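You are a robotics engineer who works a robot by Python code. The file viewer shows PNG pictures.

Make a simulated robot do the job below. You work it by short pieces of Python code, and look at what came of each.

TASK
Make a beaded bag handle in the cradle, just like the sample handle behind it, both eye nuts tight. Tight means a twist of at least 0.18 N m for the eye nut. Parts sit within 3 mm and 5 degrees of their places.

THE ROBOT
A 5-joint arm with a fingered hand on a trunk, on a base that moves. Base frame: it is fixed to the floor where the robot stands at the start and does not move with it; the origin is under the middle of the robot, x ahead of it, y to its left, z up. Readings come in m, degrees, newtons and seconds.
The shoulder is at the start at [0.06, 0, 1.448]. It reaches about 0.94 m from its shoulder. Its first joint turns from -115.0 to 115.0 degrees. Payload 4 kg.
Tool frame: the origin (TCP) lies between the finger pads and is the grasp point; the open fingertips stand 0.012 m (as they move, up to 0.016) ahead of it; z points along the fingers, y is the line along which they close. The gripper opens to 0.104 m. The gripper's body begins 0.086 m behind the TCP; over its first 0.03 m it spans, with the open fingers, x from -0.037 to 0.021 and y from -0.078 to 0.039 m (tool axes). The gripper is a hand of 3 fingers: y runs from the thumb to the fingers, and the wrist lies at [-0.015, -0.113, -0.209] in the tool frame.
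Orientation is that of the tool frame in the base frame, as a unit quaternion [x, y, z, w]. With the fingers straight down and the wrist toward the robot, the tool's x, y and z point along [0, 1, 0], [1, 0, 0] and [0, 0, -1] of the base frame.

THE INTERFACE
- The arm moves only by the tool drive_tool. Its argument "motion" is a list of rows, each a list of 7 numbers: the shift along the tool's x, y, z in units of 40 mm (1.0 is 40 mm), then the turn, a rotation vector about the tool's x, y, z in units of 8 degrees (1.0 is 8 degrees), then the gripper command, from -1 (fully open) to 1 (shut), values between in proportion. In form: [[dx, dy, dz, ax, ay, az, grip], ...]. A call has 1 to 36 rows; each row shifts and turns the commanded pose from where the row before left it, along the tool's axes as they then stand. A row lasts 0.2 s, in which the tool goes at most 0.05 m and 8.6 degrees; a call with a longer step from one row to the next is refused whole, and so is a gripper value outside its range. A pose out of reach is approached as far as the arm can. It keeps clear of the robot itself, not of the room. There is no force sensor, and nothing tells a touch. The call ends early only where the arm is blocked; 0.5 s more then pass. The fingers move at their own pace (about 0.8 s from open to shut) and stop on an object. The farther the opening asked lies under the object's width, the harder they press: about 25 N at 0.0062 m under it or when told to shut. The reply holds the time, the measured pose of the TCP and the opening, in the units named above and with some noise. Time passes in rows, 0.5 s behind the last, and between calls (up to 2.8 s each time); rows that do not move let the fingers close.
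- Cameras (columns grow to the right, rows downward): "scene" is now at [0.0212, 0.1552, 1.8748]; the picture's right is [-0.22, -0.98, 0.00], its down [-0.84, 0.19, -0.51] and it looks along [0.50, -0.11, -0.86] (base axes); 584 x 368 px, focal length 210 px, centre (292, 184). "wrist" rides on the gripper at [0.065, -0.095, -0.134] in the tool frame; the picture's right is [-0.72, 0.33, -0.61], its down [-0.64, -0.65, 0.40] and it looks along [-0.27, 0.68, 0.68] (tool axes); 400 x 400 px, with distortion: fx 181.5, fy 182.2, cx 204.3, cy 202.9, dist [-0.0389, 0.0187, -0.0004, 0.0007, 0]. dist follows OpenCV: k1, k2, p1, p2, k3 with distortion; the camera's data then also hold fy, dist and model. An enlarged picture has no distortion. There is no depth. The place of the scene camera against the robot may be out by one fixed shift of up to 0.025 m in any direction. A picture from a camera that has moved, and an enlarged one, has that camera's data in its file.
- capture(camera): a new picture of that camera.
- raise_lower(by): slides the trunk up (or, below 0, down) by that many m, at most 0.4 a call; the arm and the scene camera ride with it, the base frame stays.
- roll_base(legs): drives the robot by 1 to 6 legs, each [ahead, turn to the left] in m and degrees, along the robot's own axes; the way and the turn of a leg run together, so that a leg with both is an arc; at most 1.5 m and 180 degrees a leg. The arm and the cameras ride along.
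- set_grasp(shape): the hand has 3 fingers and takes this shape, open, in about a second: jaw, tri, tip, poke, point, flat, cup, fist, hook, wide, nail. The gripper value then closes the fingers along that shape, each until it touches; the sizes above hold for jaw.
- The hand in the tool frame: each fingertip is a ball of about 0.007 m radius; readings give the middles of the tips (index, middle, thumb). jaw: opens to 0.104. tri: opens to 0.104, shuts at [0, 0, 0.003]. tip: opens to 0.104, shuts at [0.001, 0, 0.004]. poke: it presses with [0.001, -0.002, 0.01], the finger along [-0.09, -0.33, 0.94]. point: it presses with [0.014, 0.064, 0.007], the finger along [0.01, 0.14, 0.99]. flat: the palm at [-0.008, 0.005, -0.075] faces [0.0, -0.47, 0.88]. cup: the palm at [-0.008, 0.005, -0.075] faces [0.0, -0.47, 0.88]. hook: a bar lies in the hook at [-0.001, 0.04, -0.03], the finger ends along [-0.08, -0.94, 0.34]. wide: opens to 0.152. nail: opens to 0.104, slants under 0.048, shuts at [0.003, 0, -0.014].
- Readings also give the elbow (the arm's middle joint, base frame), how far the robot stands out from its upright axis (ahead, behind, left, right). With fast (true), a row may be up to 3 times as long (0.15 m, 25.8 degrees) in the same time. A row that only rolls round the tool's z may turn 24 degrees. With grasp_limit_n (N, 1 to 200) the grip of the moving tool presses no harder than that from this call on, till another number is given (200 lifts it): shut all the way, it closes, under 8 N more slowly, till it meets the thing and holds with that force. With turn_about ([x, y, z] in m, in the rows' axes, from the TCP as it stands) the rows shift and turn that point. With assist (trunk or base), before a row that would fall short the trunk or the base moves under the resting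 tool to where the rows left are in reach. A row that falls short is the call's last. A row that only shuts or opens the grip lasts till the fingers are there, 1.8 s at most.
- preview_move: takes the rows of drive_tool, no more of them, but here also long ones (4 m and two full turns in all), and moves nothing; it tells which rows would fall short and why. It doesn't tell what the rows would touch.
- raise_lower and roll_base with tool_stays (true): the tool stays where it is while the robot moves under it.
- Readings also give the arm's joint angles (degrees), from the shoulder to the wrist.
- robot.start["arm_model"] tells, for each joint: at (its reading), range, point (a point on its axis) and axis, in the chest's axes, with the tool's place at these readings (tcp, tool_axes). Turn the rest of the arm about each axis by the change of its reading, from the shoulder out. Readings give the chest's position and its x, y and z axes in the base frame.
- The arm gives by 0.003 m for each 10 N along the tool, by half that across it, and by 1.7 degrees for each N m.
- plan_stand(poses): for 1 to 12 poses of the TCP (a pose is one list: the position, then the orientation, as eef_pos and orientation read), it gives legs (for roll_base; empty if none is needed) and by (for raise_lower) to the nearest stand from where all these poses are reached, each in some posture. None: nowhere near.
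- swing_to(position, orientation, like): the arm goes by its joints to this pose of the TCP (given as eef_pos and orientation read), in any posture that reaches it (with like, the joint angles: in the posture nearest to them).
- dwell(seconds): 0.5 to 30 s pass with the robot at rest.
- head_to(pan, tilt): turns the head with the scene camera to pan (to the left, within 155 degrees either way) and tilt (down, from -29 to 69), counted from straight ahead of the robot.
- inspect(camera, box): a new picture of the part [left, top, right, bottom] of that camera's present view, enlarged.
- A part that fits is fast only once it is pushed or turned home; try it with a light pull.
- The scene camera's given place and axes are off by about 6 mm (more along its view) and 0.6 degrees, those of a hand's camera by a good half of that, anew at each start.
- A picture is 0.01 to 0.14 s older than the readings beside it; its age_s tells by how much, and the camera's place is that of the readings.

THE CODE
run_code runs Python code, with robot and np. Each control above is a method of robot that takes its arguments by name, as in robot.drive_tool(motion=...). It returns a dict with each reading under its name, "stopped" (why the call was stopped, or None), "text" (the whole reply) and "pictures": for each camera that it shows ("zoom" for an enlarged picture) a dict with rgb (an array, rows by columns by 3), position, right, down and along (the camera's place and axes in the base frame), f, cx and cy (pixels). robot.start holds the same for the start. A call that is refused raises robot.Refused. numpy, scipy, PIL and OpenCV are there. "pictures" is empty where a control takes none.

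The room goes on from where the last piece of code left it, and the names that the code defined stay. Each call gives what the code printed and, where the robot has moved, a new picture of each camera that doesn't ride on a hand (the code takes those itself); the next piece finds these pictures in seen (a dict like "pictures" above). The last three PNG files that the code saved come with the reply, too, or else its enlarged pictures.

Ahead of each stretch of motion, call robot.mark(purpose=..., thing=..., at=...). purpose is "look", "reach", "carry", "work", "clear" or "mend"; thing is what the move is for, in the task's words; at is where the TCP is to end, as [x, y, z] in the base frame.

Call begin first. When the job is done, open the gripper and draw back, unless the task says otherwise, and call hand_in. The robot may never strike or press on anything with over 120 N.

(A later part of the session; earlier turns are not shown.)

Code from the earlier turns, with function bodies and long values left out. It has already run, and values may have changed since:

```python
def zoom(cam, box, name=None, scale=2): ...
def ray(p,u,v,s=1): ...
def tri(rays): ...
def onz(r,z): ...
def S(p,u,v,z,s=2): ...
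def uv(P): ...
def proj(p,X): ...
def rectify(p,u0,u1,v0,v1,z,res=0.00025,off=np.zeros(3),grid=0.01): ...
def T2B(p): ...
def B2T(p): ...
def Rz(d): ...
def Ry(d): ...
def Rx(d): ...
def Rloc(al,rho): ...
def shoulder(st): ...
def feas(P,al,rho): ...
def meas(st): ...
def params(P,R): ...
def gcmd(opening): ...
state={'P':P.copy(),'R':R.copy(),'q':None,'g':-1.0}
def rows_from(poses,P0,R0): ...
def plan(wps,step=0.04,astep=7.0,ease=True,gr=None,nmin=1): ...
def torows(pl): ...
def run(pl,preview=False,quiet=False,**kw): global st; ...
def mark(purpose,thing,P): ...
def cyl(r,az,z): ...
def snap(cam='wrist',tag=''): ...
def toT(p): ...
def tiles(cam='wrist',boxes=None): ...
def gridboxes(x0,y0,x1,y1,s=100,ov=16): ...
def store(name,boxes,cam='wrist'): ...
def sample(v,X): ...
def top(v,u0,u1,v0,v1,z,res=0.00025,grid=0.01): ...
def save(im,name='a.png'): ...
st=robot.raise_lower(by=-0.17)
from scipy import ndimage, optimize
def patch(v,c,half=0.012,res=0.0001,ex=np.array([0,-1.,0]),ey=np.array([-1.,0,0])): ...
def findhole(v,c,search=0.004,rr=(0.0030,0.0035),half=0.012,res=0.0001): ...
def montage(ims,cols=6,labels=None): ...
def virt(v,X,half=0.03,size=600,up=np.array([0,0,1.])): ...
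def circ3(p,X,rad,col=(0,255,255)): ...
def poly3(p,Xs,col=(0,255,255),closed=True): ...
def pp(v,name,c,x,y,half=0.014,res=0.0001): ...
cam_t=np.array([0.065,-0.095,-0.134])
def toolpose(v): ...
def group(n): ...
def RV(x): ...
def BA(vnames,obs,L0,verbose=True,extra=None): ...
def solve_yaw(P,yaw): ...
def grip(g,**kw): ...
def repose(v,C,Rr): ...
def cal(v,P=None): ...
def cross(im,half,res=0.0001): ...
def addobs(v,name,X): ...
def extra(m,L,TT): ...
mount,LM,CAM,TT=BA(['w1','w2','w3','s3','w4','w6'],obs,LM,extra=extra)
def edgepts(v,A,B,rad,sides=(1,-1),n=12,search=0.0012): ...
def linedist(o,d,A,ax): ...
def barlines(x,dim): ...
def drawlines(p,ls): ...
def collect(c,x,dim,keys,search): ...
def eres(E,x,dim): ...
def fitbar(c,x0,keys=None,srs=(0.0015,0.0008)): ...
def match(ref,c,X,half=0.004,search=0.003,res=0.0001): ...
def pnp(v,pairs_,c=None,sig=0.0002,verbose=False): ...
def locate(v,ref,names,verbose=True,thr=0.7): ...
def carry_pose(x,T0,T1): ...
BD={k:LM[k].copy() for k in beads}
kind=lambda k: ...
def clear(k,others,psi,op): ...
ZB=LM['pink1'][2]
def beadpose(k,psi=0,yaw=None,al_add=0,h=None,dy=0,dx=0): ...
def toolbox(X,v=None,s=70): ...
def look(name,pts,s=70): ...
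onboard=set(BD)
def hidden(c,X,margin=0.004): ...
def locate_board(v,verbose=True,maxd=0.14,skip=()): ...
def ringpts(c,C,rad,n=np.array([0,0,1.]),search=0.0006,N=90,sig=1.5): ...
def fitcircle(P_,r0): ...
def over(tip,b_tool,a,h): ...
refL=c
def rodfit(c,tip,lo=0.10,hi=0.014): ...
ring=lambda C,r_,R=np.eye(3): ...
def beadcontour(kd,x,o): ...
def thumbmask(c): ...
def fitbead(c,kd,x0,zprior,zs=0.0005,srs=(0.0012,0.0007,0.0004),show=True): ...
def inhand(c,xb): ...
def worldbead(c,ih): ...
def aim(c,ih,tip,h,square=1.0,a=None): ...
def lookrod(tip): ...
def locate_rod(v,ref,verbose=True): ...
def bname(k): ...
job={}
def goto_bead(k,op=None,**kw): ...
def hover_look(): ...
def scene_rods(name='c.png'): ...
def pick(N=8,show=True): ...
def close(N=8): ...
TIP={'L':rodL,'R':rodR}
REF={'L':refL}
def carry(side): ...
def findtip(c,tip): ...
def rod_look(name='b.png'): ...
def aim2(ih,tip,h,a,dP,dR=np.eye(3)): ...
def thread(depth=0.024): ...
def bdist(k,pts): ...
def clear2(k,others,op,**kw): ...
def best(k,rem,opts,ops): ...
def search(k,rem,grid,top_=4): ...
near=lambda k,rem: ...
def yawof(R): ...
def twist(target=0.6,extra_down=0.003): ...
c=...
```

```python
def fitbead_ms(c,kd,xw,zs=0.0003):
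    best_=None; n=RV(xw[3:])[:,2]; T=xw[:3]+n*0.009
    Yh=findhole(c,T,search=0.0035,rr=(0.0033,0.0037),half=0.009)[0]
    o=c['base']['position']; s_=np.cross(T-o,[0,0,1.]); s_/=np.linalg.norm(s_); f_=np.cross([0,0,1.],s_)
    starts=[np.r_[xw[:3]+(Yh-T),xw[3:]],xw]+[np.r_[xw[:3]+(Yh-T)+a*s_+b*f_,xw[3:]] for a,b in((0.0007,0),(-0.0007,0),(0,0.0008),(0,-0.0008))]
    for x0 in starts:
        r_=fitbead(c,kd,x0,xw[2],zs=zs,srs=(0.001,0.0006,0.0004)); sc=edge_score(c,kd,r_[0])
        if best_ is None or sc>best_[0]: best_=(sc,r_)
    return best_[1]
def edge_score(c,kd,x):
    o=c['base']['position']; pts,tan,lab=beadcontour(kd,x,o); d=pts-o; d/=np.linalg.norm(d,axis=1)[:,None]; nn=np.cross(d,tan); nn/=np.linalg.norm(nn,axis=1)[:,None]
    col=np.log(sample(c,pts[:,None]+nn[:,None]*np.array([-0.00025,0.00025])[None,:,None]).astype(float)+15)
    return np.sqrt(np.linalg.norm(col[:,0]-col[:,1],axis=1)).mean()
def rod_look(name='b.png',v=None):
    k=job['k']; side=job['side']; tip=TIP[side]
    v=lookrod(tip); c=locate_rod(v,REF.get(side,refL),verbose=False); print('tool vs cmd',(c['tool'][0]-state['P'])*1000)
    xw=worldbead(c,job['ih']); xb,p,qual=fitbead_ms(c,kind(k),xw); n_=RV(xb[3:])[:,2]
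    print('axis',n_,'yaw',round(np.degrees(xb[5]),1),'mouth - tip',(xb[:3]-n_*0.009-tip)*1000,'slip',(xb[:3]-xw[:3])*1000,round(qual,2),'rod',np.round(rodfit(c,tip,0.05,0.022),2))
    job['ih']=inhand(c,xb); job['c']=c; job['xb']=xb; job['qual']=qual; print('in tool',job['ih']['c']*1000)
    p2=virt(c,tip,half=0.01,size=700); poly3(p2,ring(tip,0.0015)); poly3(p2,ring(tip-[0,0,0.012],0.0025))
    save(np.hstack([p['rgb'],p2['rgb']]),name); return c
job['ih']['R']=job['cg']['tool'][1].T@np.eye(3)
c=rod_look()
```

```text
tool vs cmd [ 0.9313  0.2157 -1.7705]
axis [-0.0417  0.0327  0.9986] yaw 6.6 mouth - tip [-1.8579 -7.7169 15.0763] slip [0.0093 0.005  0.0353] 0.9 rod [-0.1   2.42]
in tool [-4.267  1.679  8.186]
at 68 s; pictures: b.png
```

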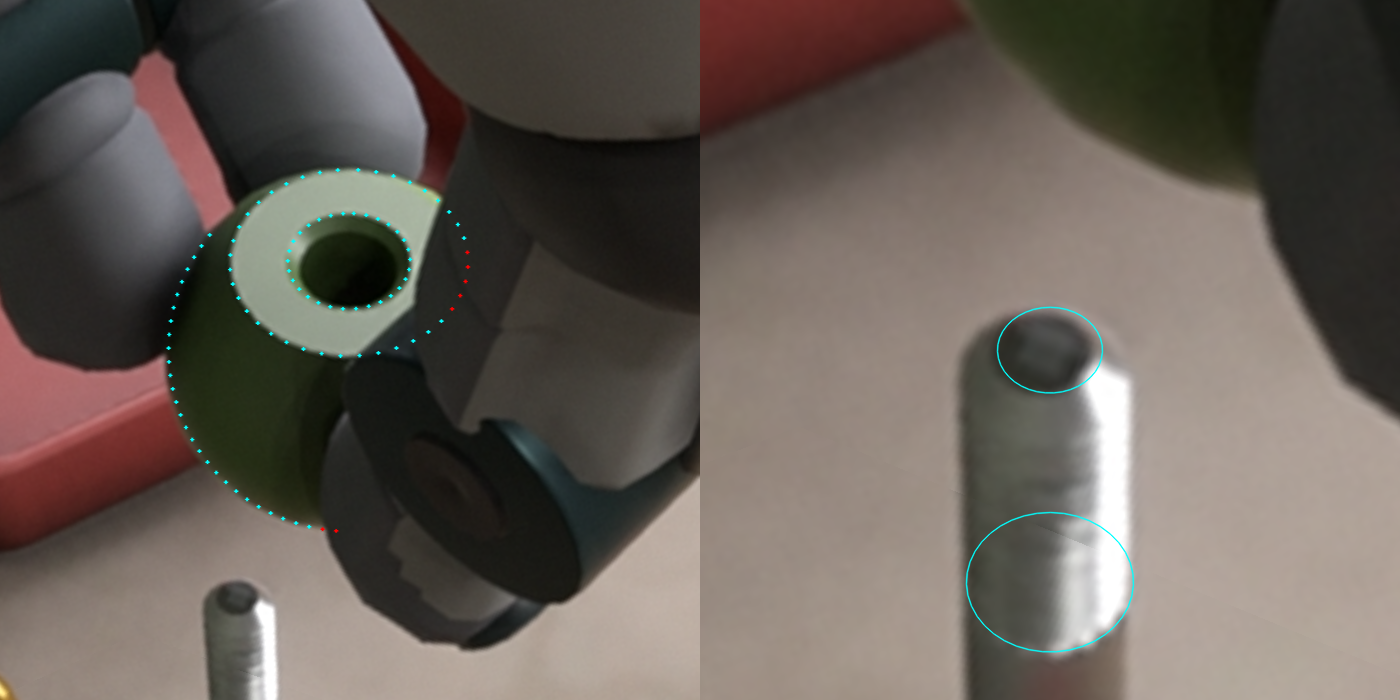

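```python
def close(N=8):
    k=job['k']; grip(1.0,grasp_limit_n=N,quiet=True); onboard.discard(k); job['held']=bname(k)
    v=look('g',[BD[k],meas(st)[0]]+[BD[j] for j in onboard if np.linalg.norm(BD[j]-BD[k])<0.12]); cg=locate_board(v,verbose=False)
    # the hand has not moved since the view before closing
    x0=np.r_[BD[k]-[0,0,0.0087],0,0,np.radians(0.3)]
    xb,p,qual=fitbead_ms(cg,kind(k),x0,zs=0.00025)
    job['ih']=inhand(cg,xb); job['cg']=cg
    print('held: moved',(xb[:3]-BD[k]+[0,0,0.009])*1000,'axis',RV(xb[3:])[:,2],'yaw',round(np.degrees(xb[5]),1),'in tool',job['ih']['c']*1000,round(qual,2),'open',st['opening'])
    save(np.hstack([job['p0']['rgb'],p['rgb']]),'a.png'); return qual>0.7 and RV(xb[3:])[2,2]>0.99 and st['opening']>0.005
ok=thread(); print(ok)
```

```text
in 5mm: tool vs cmd [ 0.2902  0.3796 -2.1807] mouth - tip [ 0.7707  0.4988 -4.3057] slip [-0.1208 -0.2533 -0.1491] turned 1.8 0.85 rod [-0.44  2.4 ]
on: mouth - tip [  0.1365  -0.3853 -23.3864]
True
at 70 s; pictures: scene, b.png
```

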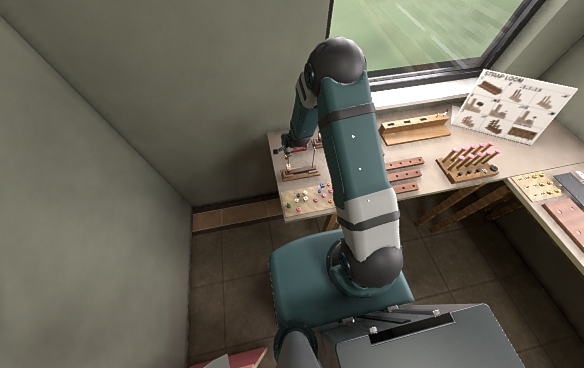

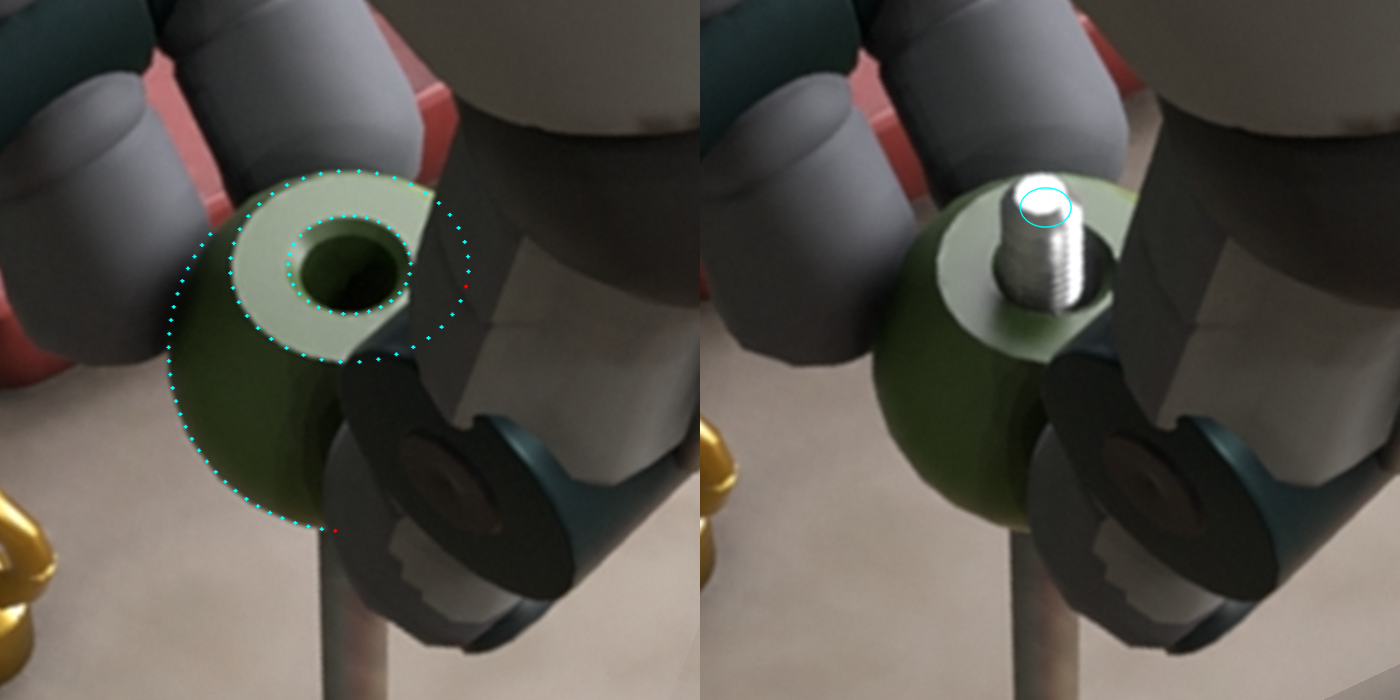

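```python
c=goto_bead('orN',op=0.022,psi=9)
scene_rods()
if c is not None and pick():
    c=carry('L')
```

```text
t 73.5 rows 10 stopped None P [0.4116 0.4505 0.8248] err mm [-0.4565 -1.129  -0.8278] ang [0.01 0.07 0.13] open 0.0216
['bcubeF', 'bcyl', 'ccube1', 'cracked', 'creamball', 'orF', 'orN', 'pink3']
pnp [0.0573 0.4005 0.0499] [-0.0039  0.0005  0.0118] res [0.08 0.21 0.92 0.28 0.19 0.18 0.62 0.36]
tool vs cmd [-0.0409 -0.3192 -0.851 ] [[0.0057, 0.0182, 0.0036], [-0.0111, 0.017, 0.0039], [0.0, -0.0194, 0.0036]]
tool vs target [-0.7078  0.5223 -0.431 ]
before: moved [-0.1084  0.46    0.2817] axis [0.0051 0.0031 1.    ] 0.97
held: moved [-0.0475 -1.2367  0.576 ] axis [0.0599 0.0333 0.9976] yaw 0.3 in tool [-4.413   3.9258  9.0629] 0.91 open 0.0098
t 78.7 rows 11 stopped None P [0.6015 0.6106 0.9995] err mm [-0.9418 -0.4957 -1.1617] ang [-0.18  0.4   0.15] open 0.0097
tool vs cmd [-0.2126 -0.9064 -1.7623]
axis [0.0187 0.0183 0.9997] yaw 19.8 mouth - tip [-2.4088 -7.6039 15.3176] slip [-0.2746  0.1669  0.1086] 0.92 rod [0.11 2.43]
in tool [-4.2086  3.6894  8.9311]
at 79 s; pictures: scene, c.png, a.png, b.png
```

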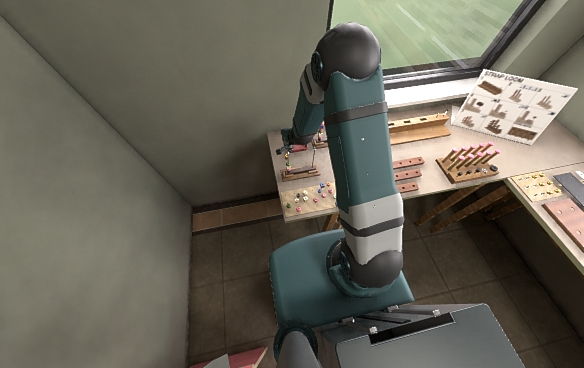

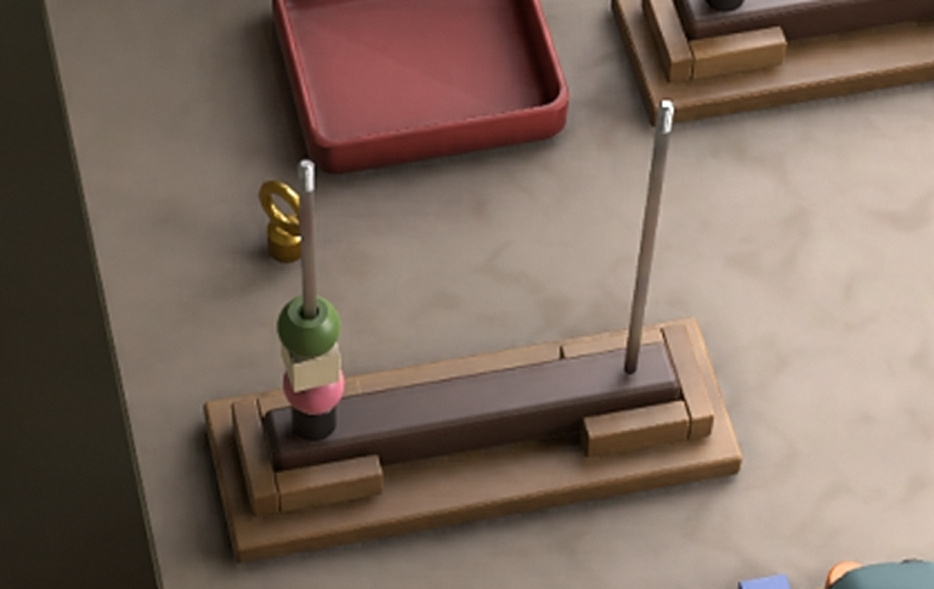

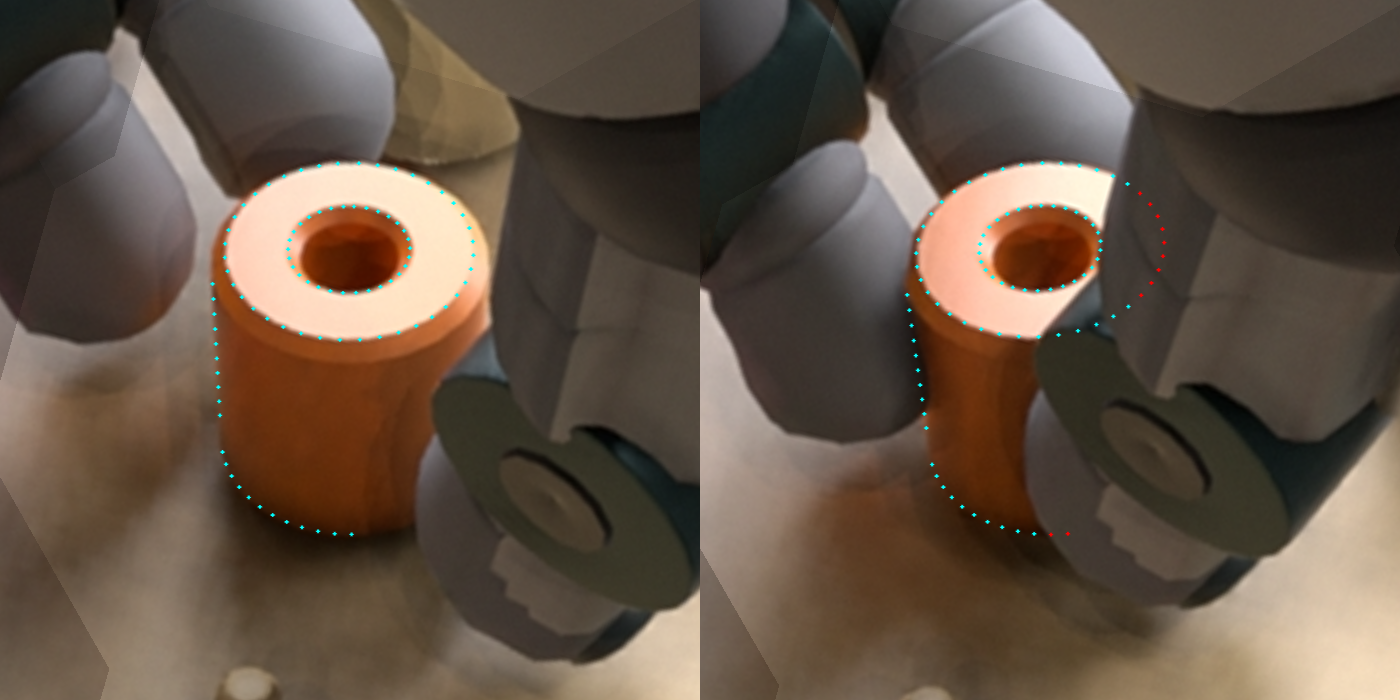

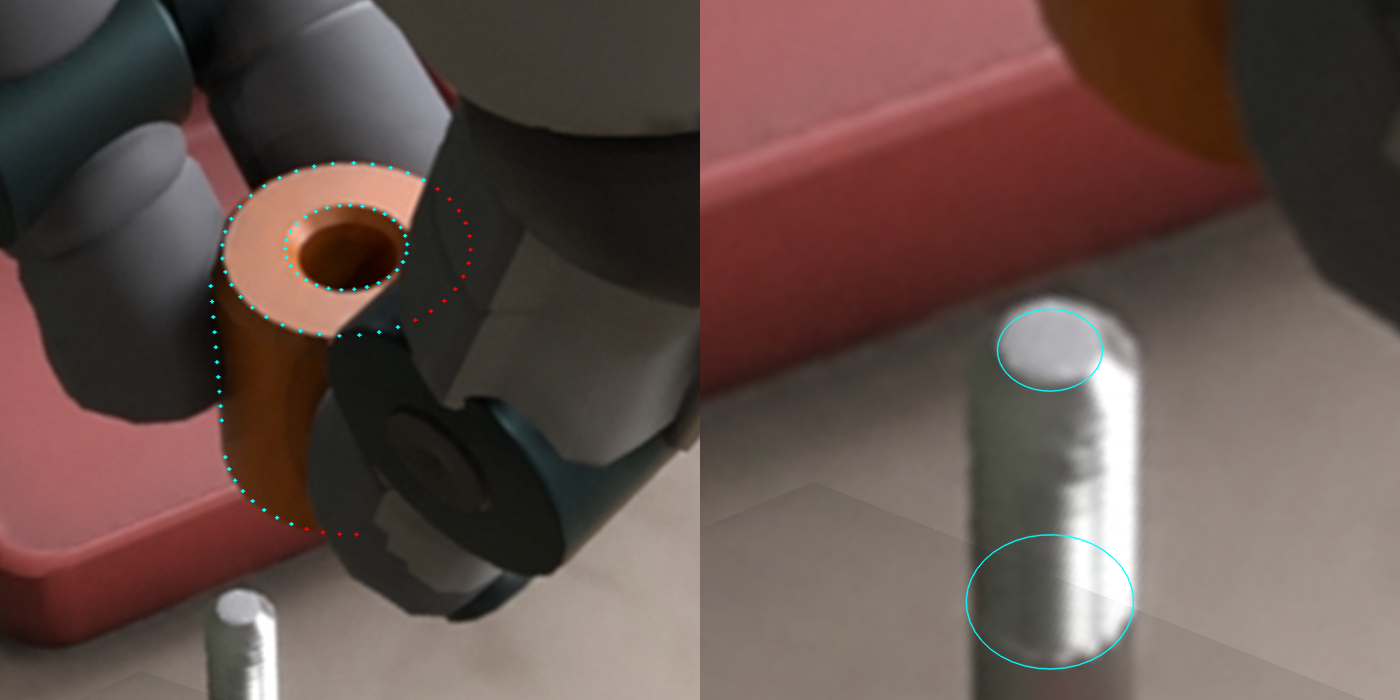

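```python
ERR_IN=np.array([0.00015,-0.00045,-0.0027])
import shutil
def nextbead(k,side,**kw):
    c=goto_bead(k,**kw)
    scene_rods('c.png')
    if c is not None and pick(): return carry(side)
if thread():
    c=nextbead('bcubeF','L',op=0.0245,yaw=2.0)
```

```text
in 5mm: tool vs cmd [ 0.5059 -0.2297 -2.4004] mouth - tip [ 0.4996  0.1668 -4.6686] slip [ 0.0401 -0.011   0.0048] turned 0.2 0.95 rod [-0.1   2.42]
on: mouth - tip [  0.7661  -0.0761 -23.866 ]
t 84.2 rows 9 stopped None P [0.5039 0.4645 0.8237] err mm [-0.2346 -1.279  -1.0799] ang [-0.28  0.3   0.18] open 0.0251
['bcubeF', 'bcyl', 'ccube1', 'ccyl2', 'cracked', 'creamball', 'gcube', 'pink3', 'pink4']
pnp [-1.3797  0.5033 -0.8759] [-0.0041  0.018   0.0122] res [0.23 0.26 1.21 0.65 0.46 0.27 0.15 0.05 0.25]
tool vs cmd [-0.9269 -0.7834 -2.0459] [[0.0051, 0.0188, 0.0042], [-0.0111, 0.0192, 0.0045], [0.0006, -0.0201, 0.003]]
tool vs target [-0.0747  0.4884 -0.3393]
before: moved [ 0.1009 -0.3785 -0.1955] axis [ 0.0252 -0.0013  0.9997] 0.85
held: moved [ 1.288  -0.4293  0.179 ] axis [0.0634 0.0266 0.9976] yaw 1.7 in tool [-3.7333  3.0251  9.5591] 0.94 open 0.0144
t 89.1 rows 10 stopped None P [0.603  0.612  0.9983] err mm [ 0.3708  1.1338 -2.4054] ang [-0.04  0.35  0.01] open 0.014
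tool vs cmd [ 0.6366 -0.2445 -2.3519]
axis [-0.0081  0.0072  0.9999] yaw 15.6 mouth - tip [-0.8665 -7.4462 14.0536] slip [ 0.1838 -0.4426 -0.5582] 0.89 rod [-0.12  2.44]
in tool [-4.1121  3.0361 10.1897]
at 89 s; pictures: scene, c.png, a.png, b.png
```

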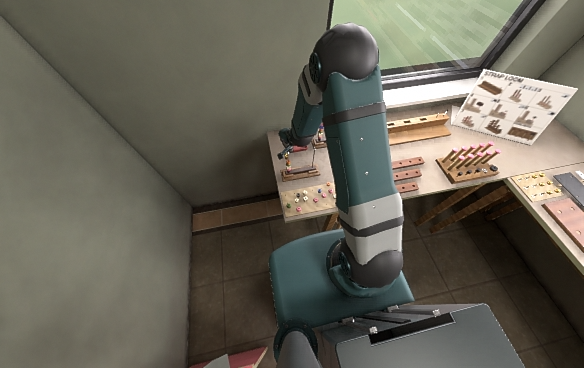

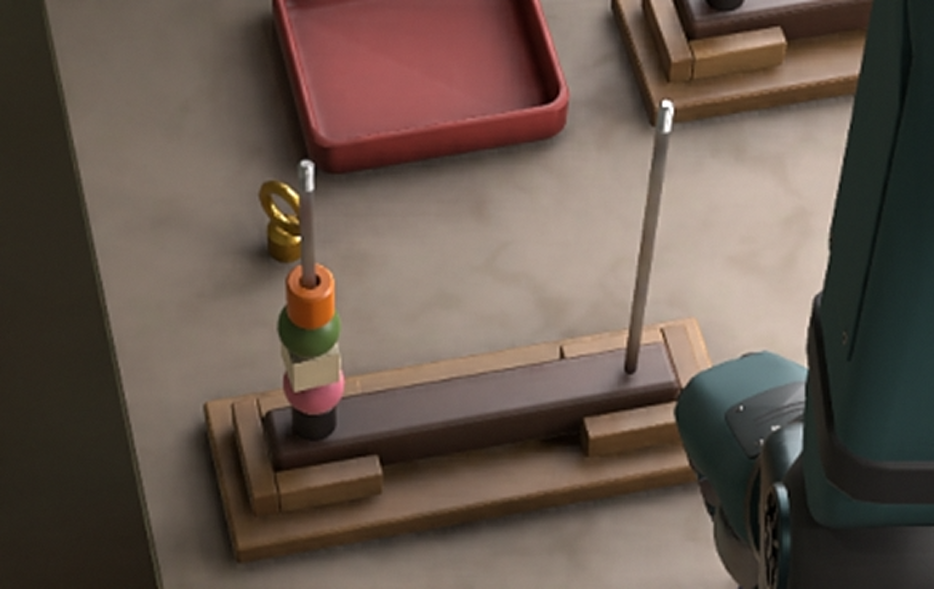

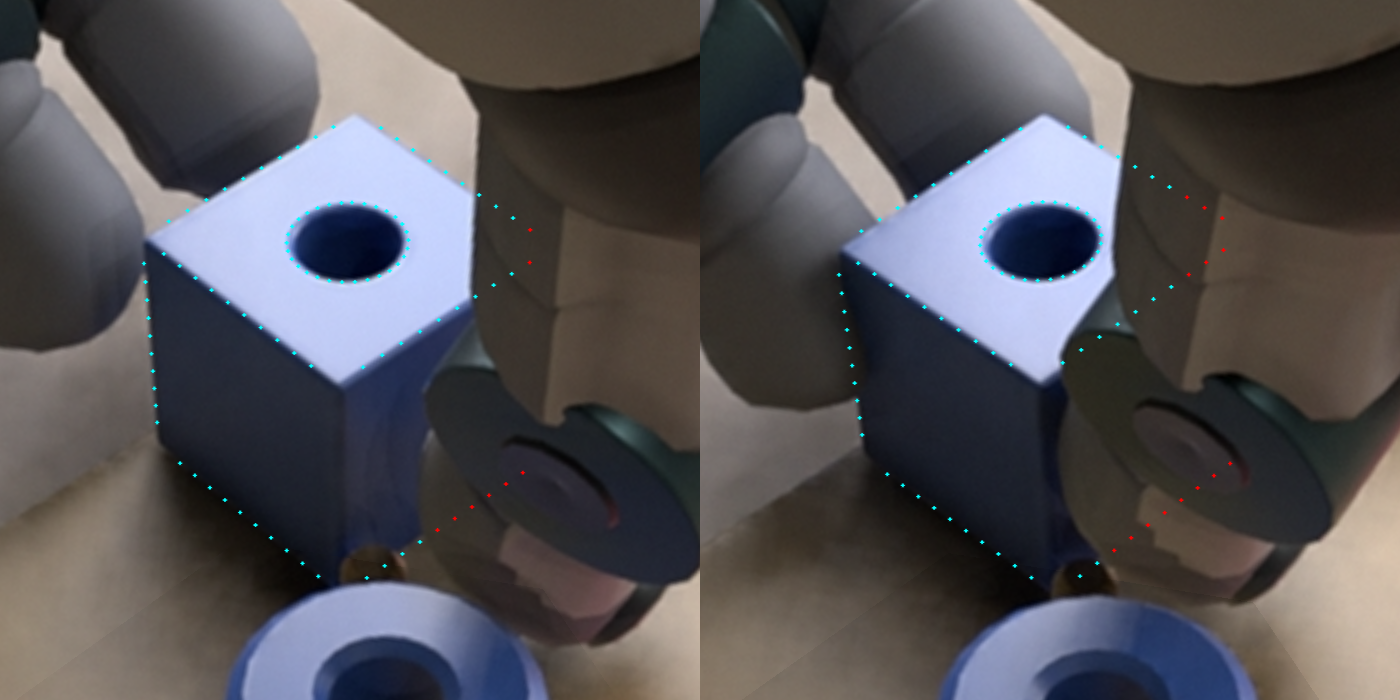

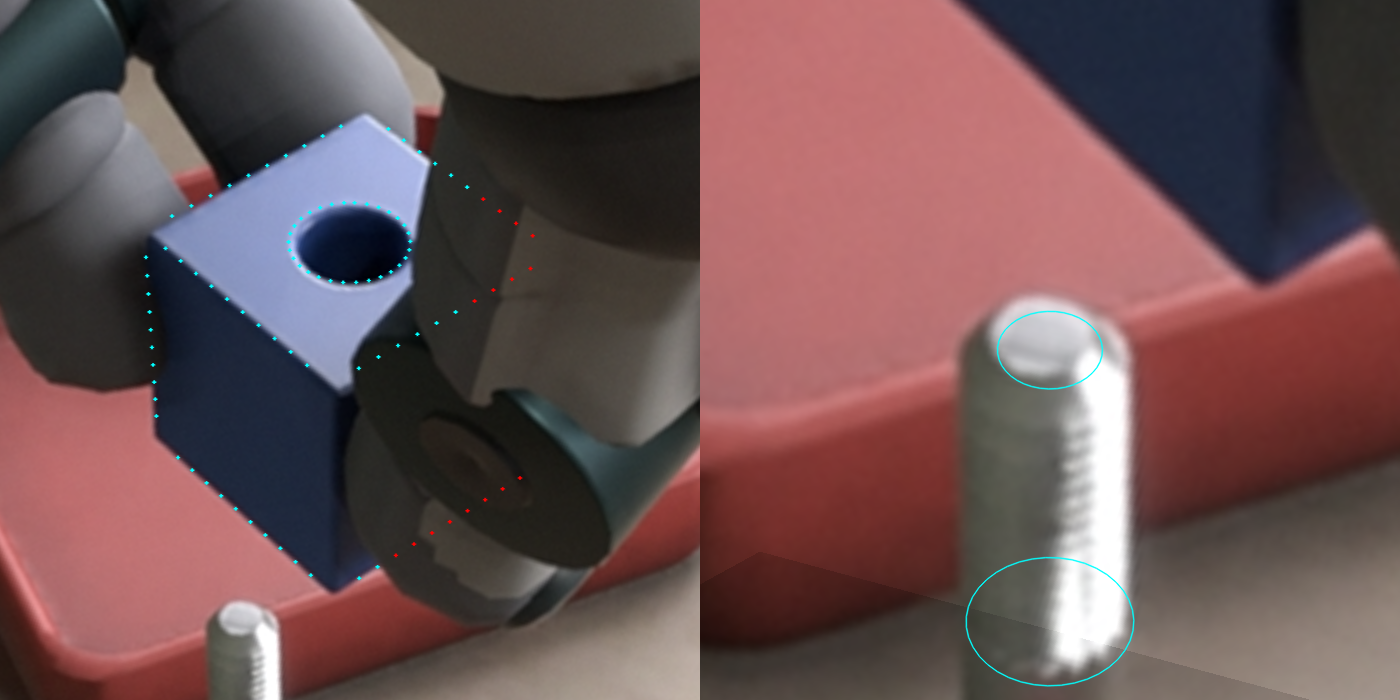

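```python
if thread(): twist()
```

```text
in 5mm: tool vs cmd [ 0.0958 -0.137  -2.9819] mouth - tip [ 0.2194 -0.0685 -5.4401] slip [ 0.1784 -0.2445 -0.1733] turned 1.0 0.95 rod [0.12 2.44]
on: mouth - tip [ -0.9309   0.2985 -24.3518]
twist by -15.8
cube yaw 0.2 axis [-0.0249 -0.0838  0.9962] centre - tip [  0.5581   0.5254 -17.5115] 0.96 rod [-0.27  2.65]
at 92 s; pictures: scene, b.png, a.png
```

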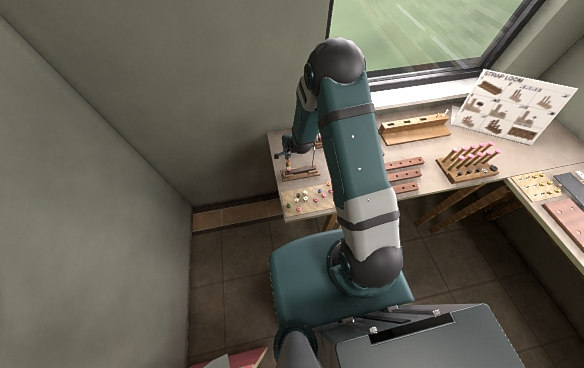

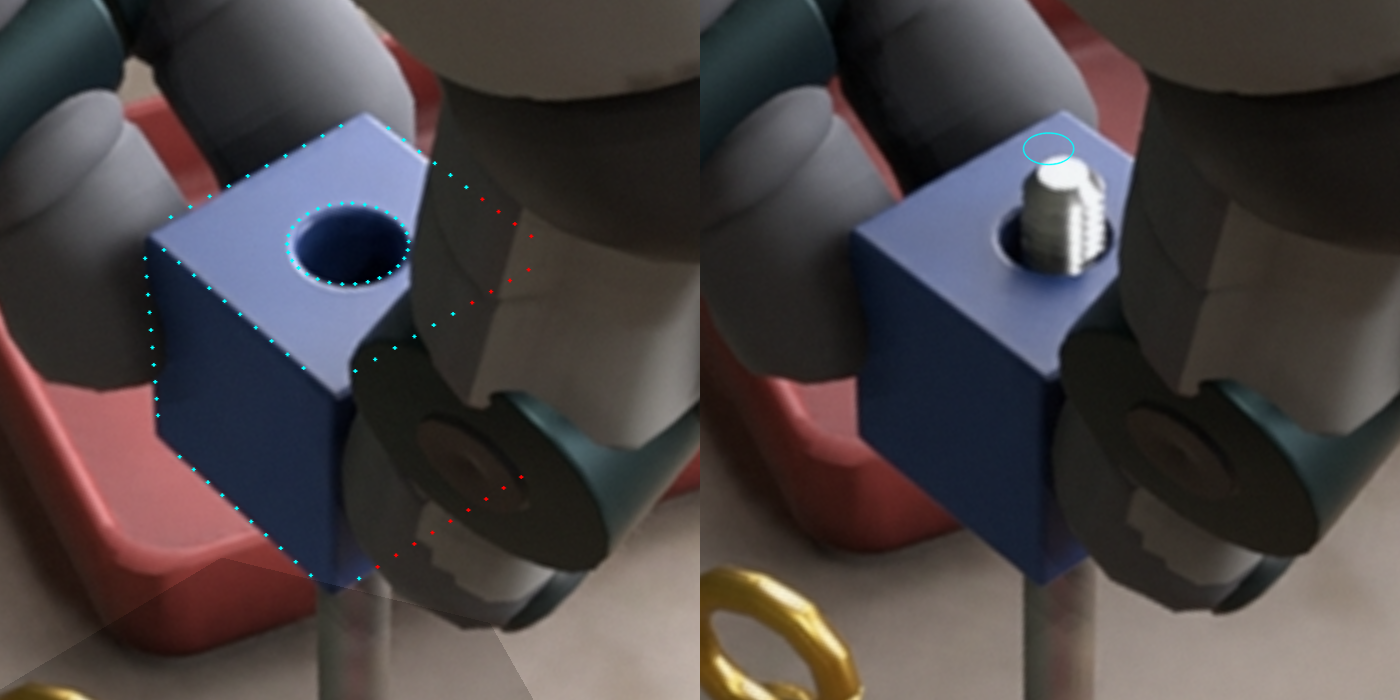

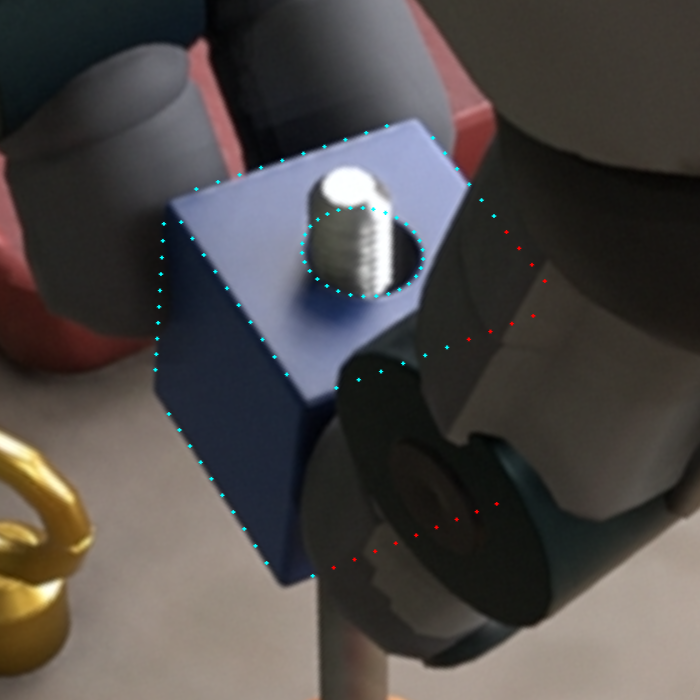

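```python
_fms=fitbead_ms
def fitbead_ms(c,kd,xw,zs=0.0001): return _fms(c,kd,xw,zs=min(zs,0.00012))
c=nextbead('pink2','L',op=0.028,psi=-4,dy=0.0005)
```

```text
t 95.5 rows 9 stopped None P [0.4018 0.6065 0.8228] err mm [ 1.3315 -0.6704 -1.5576] ang [-0.14  0.18 -0.31] open 0.0281
['green1', 'pink2']
pnp [-0.471  -0.4962  0.062 ] [-0.0024  0.0022 -0.0042] res [0.03 0.04]
tool vs cmd [ 0.3131 -1.7631 -1.1592] [[0.0058, 0.0213, 0.0038], [-0.0098, 0.0209, 0.0036], [-0.0005, -0.0221, 0.0034]]
tool vs target [-0.007   0.6826  0.1777]
before: moved [0.0408 0.4724 0.0919] axis [0.01   0.008  0.9999] 0.92
held: moved [ 1.1183 -1.0425  0.3363] axis [ 0.0167 -0.0149  0.9997] yaw 0.3 in tool [-5.5668  3.3513  9.8374] 0.82 open 0.0148
t 100.8 rows 10 stopped None P [0.603  0.6138 0.9998] err mm [-0.9184  1.8247 -2.2622] ang [ 0.11  0.22 -0.11] open 0.0123
tool vs cmd [ 0.2443  1.0796 -2.3901]
axis [-0.0348  0.0539  0.9979] yaw -0.9 mouth - tip [-1.5124 -6.1308 14.6425] slip [-0.3472 -0.0365  0.0286] 0.79 rod [-0.26  2.42]
in tool [-5.5854  3.003   9.8053]
at 101 s; pictures: scene, c.png, a.png, b.png
```

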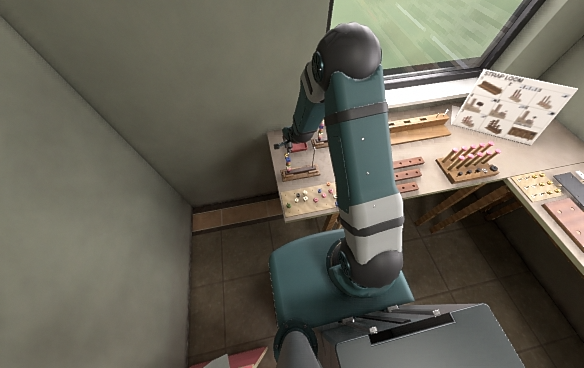

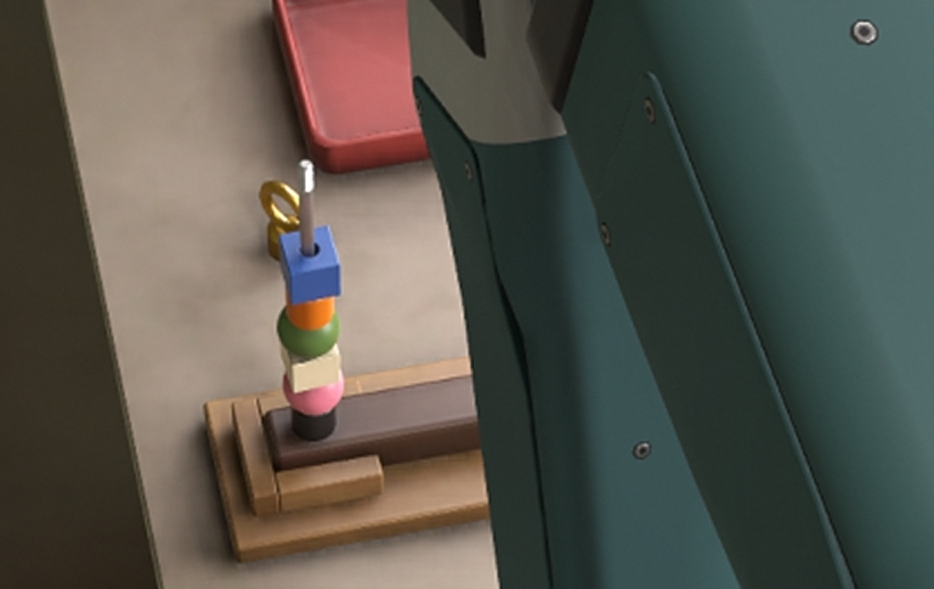

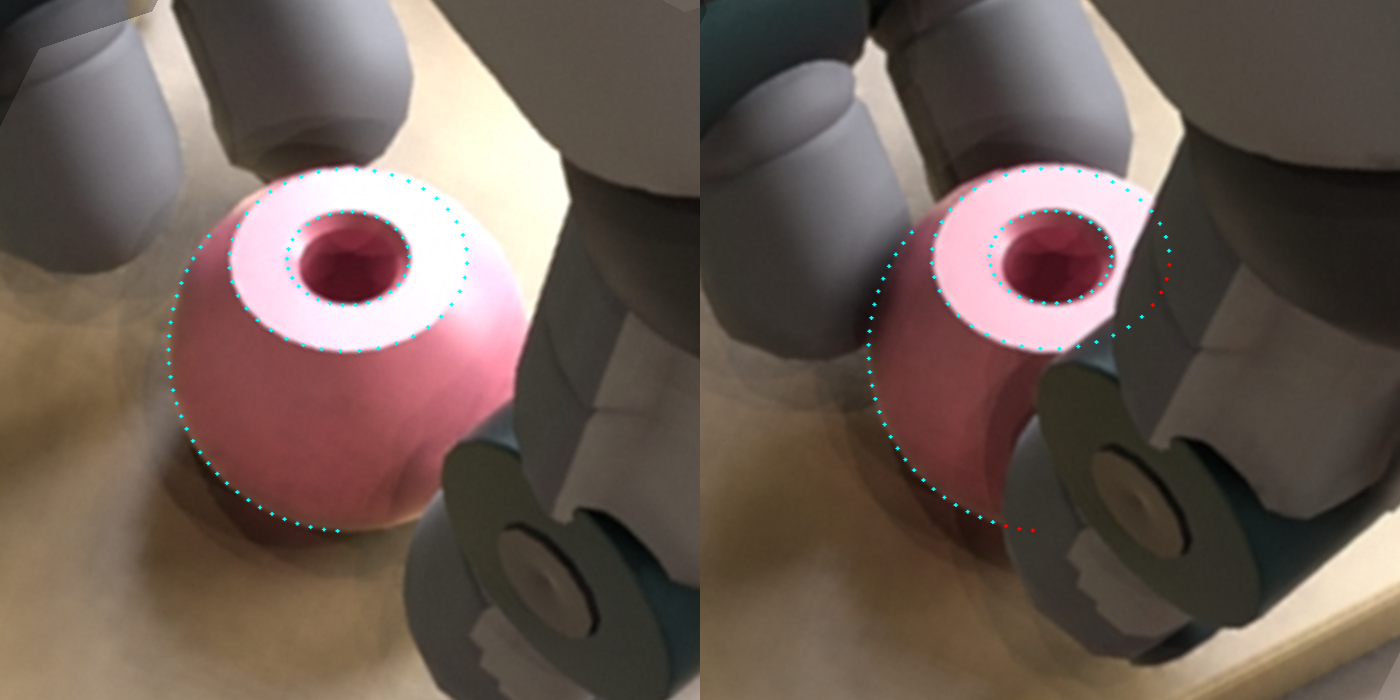

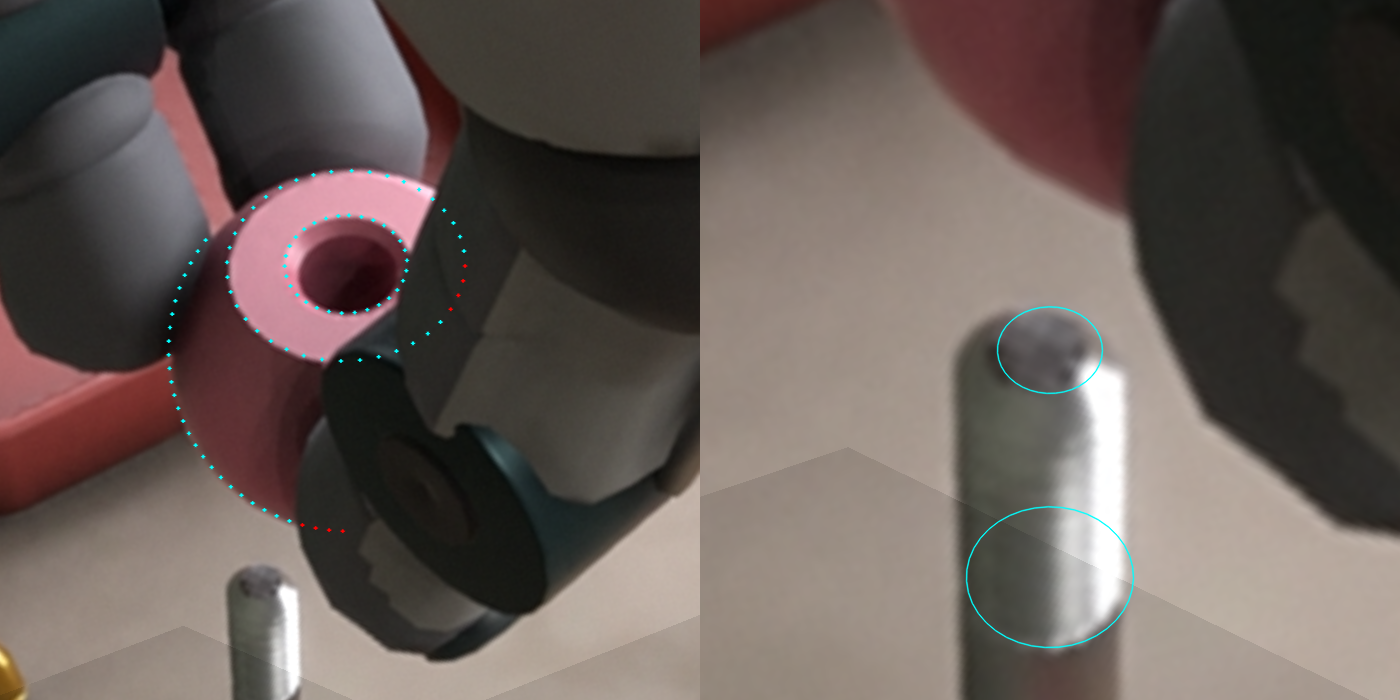

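```python
print(st['fingertips'],st['opening'])
def centre3(tp):
    tp=np.array(tp)[:,:2]; A=2*(tp[1:]-tp[0]); b=(tp[1:]**2).sum(1)-(tp[0]**2).sum(); c_=np.linalg.solve(A,b); return c_*1000,np.linalg.norm(tp[0]-c_)*1000
for nm,tp in (('pink1',[[0.0063, 0.0133, 0.004], [-0.0115, 0.014, 0.0046], [0.0001, -0.0155, 0.0028]]),('green2',[[0.0058, 0.0141, 0.0037], [-0.0108, 0.0134, 0.0039], [0.0007, -0.0161, 0.0023]]),('now',st['fingertips'])): print(nm,centre3(tp))
c=job['c']; xw=job['xb']
xs,p,ql=fitbead(c,'ball',xw,xw[2],zs=0.005,srs=(0.0005,0.0004)); print('free range fit, in tool',inhand(c,xs)['c']*1000,ql)
x0=np.r_[BD['pink2']-[0,0,0.009],0,0,0]; c0=job['c0']
xs,p,ql=fitbead(c0,'ball',x0,x0[2],zs=0.005,srs=(0.001,0.0005,0.0004)); print('free fit on the board',(xs[:3]-x0[:3])*1000,inhand(c0,xs)['c']*1000, (c0['tool'][0]-c0['cmd'][0])*1000,(job['cg']['tool'][0]-job['cg']['cmd'][0])*1000)
save(np.hstack([top(job['cg'],0.375,0.475,0.53,0.68,ZB-0.018,res=0.0002),top(job['cg'],0.375,0.475,0.53,0.68,ZB,res=0.0002)]),'a.png')
print(LM['boardFL'],BD['green1'],BD['ccyl1'],BD['ccube1'])
```

```text
[[0.0053, 0.012, 0.0035], [-0.0102, 0.0135, 0.0042], [0.0005, -0.0148, 0.0034]] 0.0123
pink1 (array([-3.1265,  0.262 ]), np.float64(16.088799608540544))
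green2 (array([-1.9148, -0.1278]), np.float64(16.18481709949108))
now (array([-3.7049, -0.217 ]), np.float64(15.177080379235024))
free range fit, in tool [-5.1776  2.3174  8.8356] 0.8111111111111111
free fit on the board [-1.2921  0.9924  1.9931] [-2.9269  2.0296  6.606 ] [ 0.3061 -1.0805 -0.9815] [ 1.2526 -0.7431  0.7285]
[0.5152 0.6717 0.7827] [0.4312 0.6462 0.8008] [0.4489 0.6047 0.8008] [0.4492 0.5598 0.8008]
at 101 s; pictures: a.png
```

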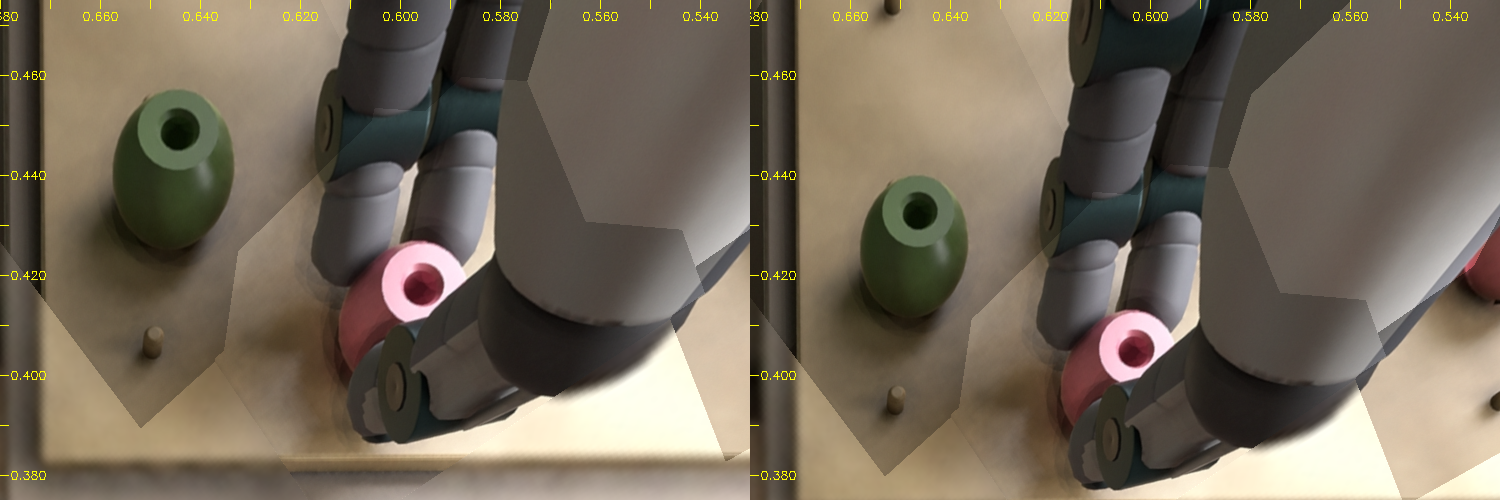

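```python
def setrange(ih,z):
    o=cam_t+mount[:3]; d=ih['c']-o; ih['c']=o+d*(z-o[2])/d[2]
setrange(job['ih'],0.0079); print(job['ih']['c']*1000)
# peg grid from the beads that stood on pegs
G=np.array([[0,1],[0,2],[1,1],[1,2],[2,3],[1,4]]); Pk=np.array([LM[j][:2] for j in('pink2','green2','ccyl1','ccube1','ccube2','pink3')])
M=np.linalg.lstsq(np.c_[G,np.ones(6)],Pk,rcond=None)[0]; print(M,np.abs(np.c_[G,np.ones(6)]@M-Pk).max())
PEG=[np.r_[np.array([i,j,1])@M,ZB-0.018+0.0045] for i in range(3) for j in range(7)]
def cal(v,P=None):
    Pc,R=toolpose(v)
    if P is None: P=0.15*Pc+0.3*v['meas'][0]+0.55*(v['cmd'][0]+np.array([-0.0002,-0.0002,-0.0021]))
    w=repose(v,P+R@(cam_t+mount[:3]),R@RV(mount[3:])@R.T); w['tool']=(P,R); return w
def behind_bead(c,X):
    o=c['base']['position']; d=X-o; d/=np.linalg.norm(d)
    return any(np.linalg.norm(np.cross(BD[j]-[0,0,0.009]-o,d))<0.017 for j in list(onboard)+[job['k']])
def locate_board(v,verbose=True,maxd=0.14,skip=()):
    c=cal(v); pr=[]; ks=[]
    want=[X for X in PEG if np.linalg.norm(X[:2]-c['tool'][0][:2])<0.10 and not hidden(c,X) and not behind_bead(c,X) and (lambda px:px.min()>12 and px.max()<388)(proj(v['base'],X)[0])]
    intile=lambda X:any((lambda px:(px.min()>25 and px.max()<375))(proj(t,X)[0]) for t in v['tiles'])
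    for X in want:
        if not intile(X): v['tiles']+=tiles('wrist',[toolbox(X,v['base'])])
    c=cal(v)
    for j in sorted(onboard):
        X=BD[j]
        if j in skip or np.linalg.norm(X[:2]-c['tool'][0][:2])>maxd or hidden(c,X) or not intile(X): continue
        Y,rr,s,im=findhole(c,X,search=0.003,rr=(0.0031,0.0036),half=0.009); pr.append((X,Y)); ks.append(j)
    for X in want:
        if not intile(X): continue
        Y=findpeg(c,X)
        if Y is not None: pr.append((X,Y)); ks.append('peg')
    if verbose: print(ks)
    return pnp(v,pr,c,verbose=verbose,sig=0.0003)
def findpeg(c,X,res=0.0001,half=0.009,search=0.003):
    """outline of a short upright peg, seen from c, laid over the picture"""
    g=ndimage.gaussian_filter(np.log(patch(c,X,half,res).astype(float).sum(2)+30),1.2); gy,gx=np.gradient(g); n=g.shape[0]//2
    o=c['base']['position']; B=X-[0,0,0.0045]; Bp=o+(B-o)*(X[2]-o[2])/(B[2]-o[2]); dv=np.array([-(Bp-X)[1],-(Bp-X)[0]])/res; L=np.linalg.norm(dv); e=dv/L; f=np.array([-e[1],e[0]]); r_=0.0017/res
    pts=[];nr=[]
    for a in np.linspace(-np.pi/2,np.pi/2,14):
        w=np.cos(a)*e+np.sin(a)*f; pts+=[dv+r_*w,-r_*0.92*w]; nr+=[w,-w]
    for t in np.linspace(0.1,0.9,8):
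        for s_ in(1,-1): pts.append(dv*t+s_*r_*f); nr.append(s_*f)
    pts=np.array(pts); nr=np.array(nr); s=int(search/res); xx,yy=np.meshgrid(np.arange(n-s,n+s+1.),np.arange(n-s,n+s+1.))
    xs=xx[...,None]+pts[:,0]; ys=yy[...,None]+pts[:,1]
    a=ndimage.map_coordinates(gx,[ys,xs],order=1)*nr[:,0]+ndimage.map_coordinates(gy,[ys,xs],order=1)*nr[:,1]
    sc=(np.sign(a)*np.sqrt(np.abs(a))).mean(-1); i=np.unravel_index(sc.argmax(),sc.shape)
    if sc[i]<0.06: return None
    return X+np.array([-(yy[i]-n)*res,-(xx[i]-n)*res,0])
def close(N=8):
    k=job['k']; grip(1.0,grasp_limit_n=N,quiet=True); onboard.discard(k); job['held']=bname(k)
    v=look('g',[BD[k],meas(st)[0]]); cg=cal(v,P=job['c0']['tool'][0])   # the hand has not moved since the last view
    x0=np.r_[BD[k]-[0,0,0.0087],0,0,np.radians(0.3)]
    xb,p,qual=fitbead_ms(cg,kind(k),x0)
    job['ih']=inhand(cg,xb); job['cg']=cg
    print('held: moved',(xb[:3]-BD[k]+[0,0,0.009])*1000,'axis',RV(xb[3:])[:,2],'yaw',round(np.degrees(xb[5]),1),'in tool',job['ih']['c']*1000,round(qual,2),'open',st['opening'],centre3(st['fingertips']))
    save(np.hstack([job['p0']['rgb'],p['rgb']]),'a.png'); return qual>0.7 and RV(xb[3:])[2,2]>0.99 and st['opening']>0.005
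print(thread())
```

```text
[-4.651   1.7477  7.9   ]
[[ 0.0452  0.0002]
 [ 0.0001 -0.0449]
 [ 0.4037  0.6494]] 7.685048597083632e-05
in 5mm: tool vs cmd [-0.1012  0.0962 -1.7387] mouth - tip [-0.5374  0.0745 -4.1712] slip [-0.2799 -0.2408 -0.1429] turned 1.5 0.9 rod [-0.18  2.6 ]
on: mouth - tip [  0.2905   0.6521 -23.8937]
True
at 103 s; pictures: scene, b.png
```

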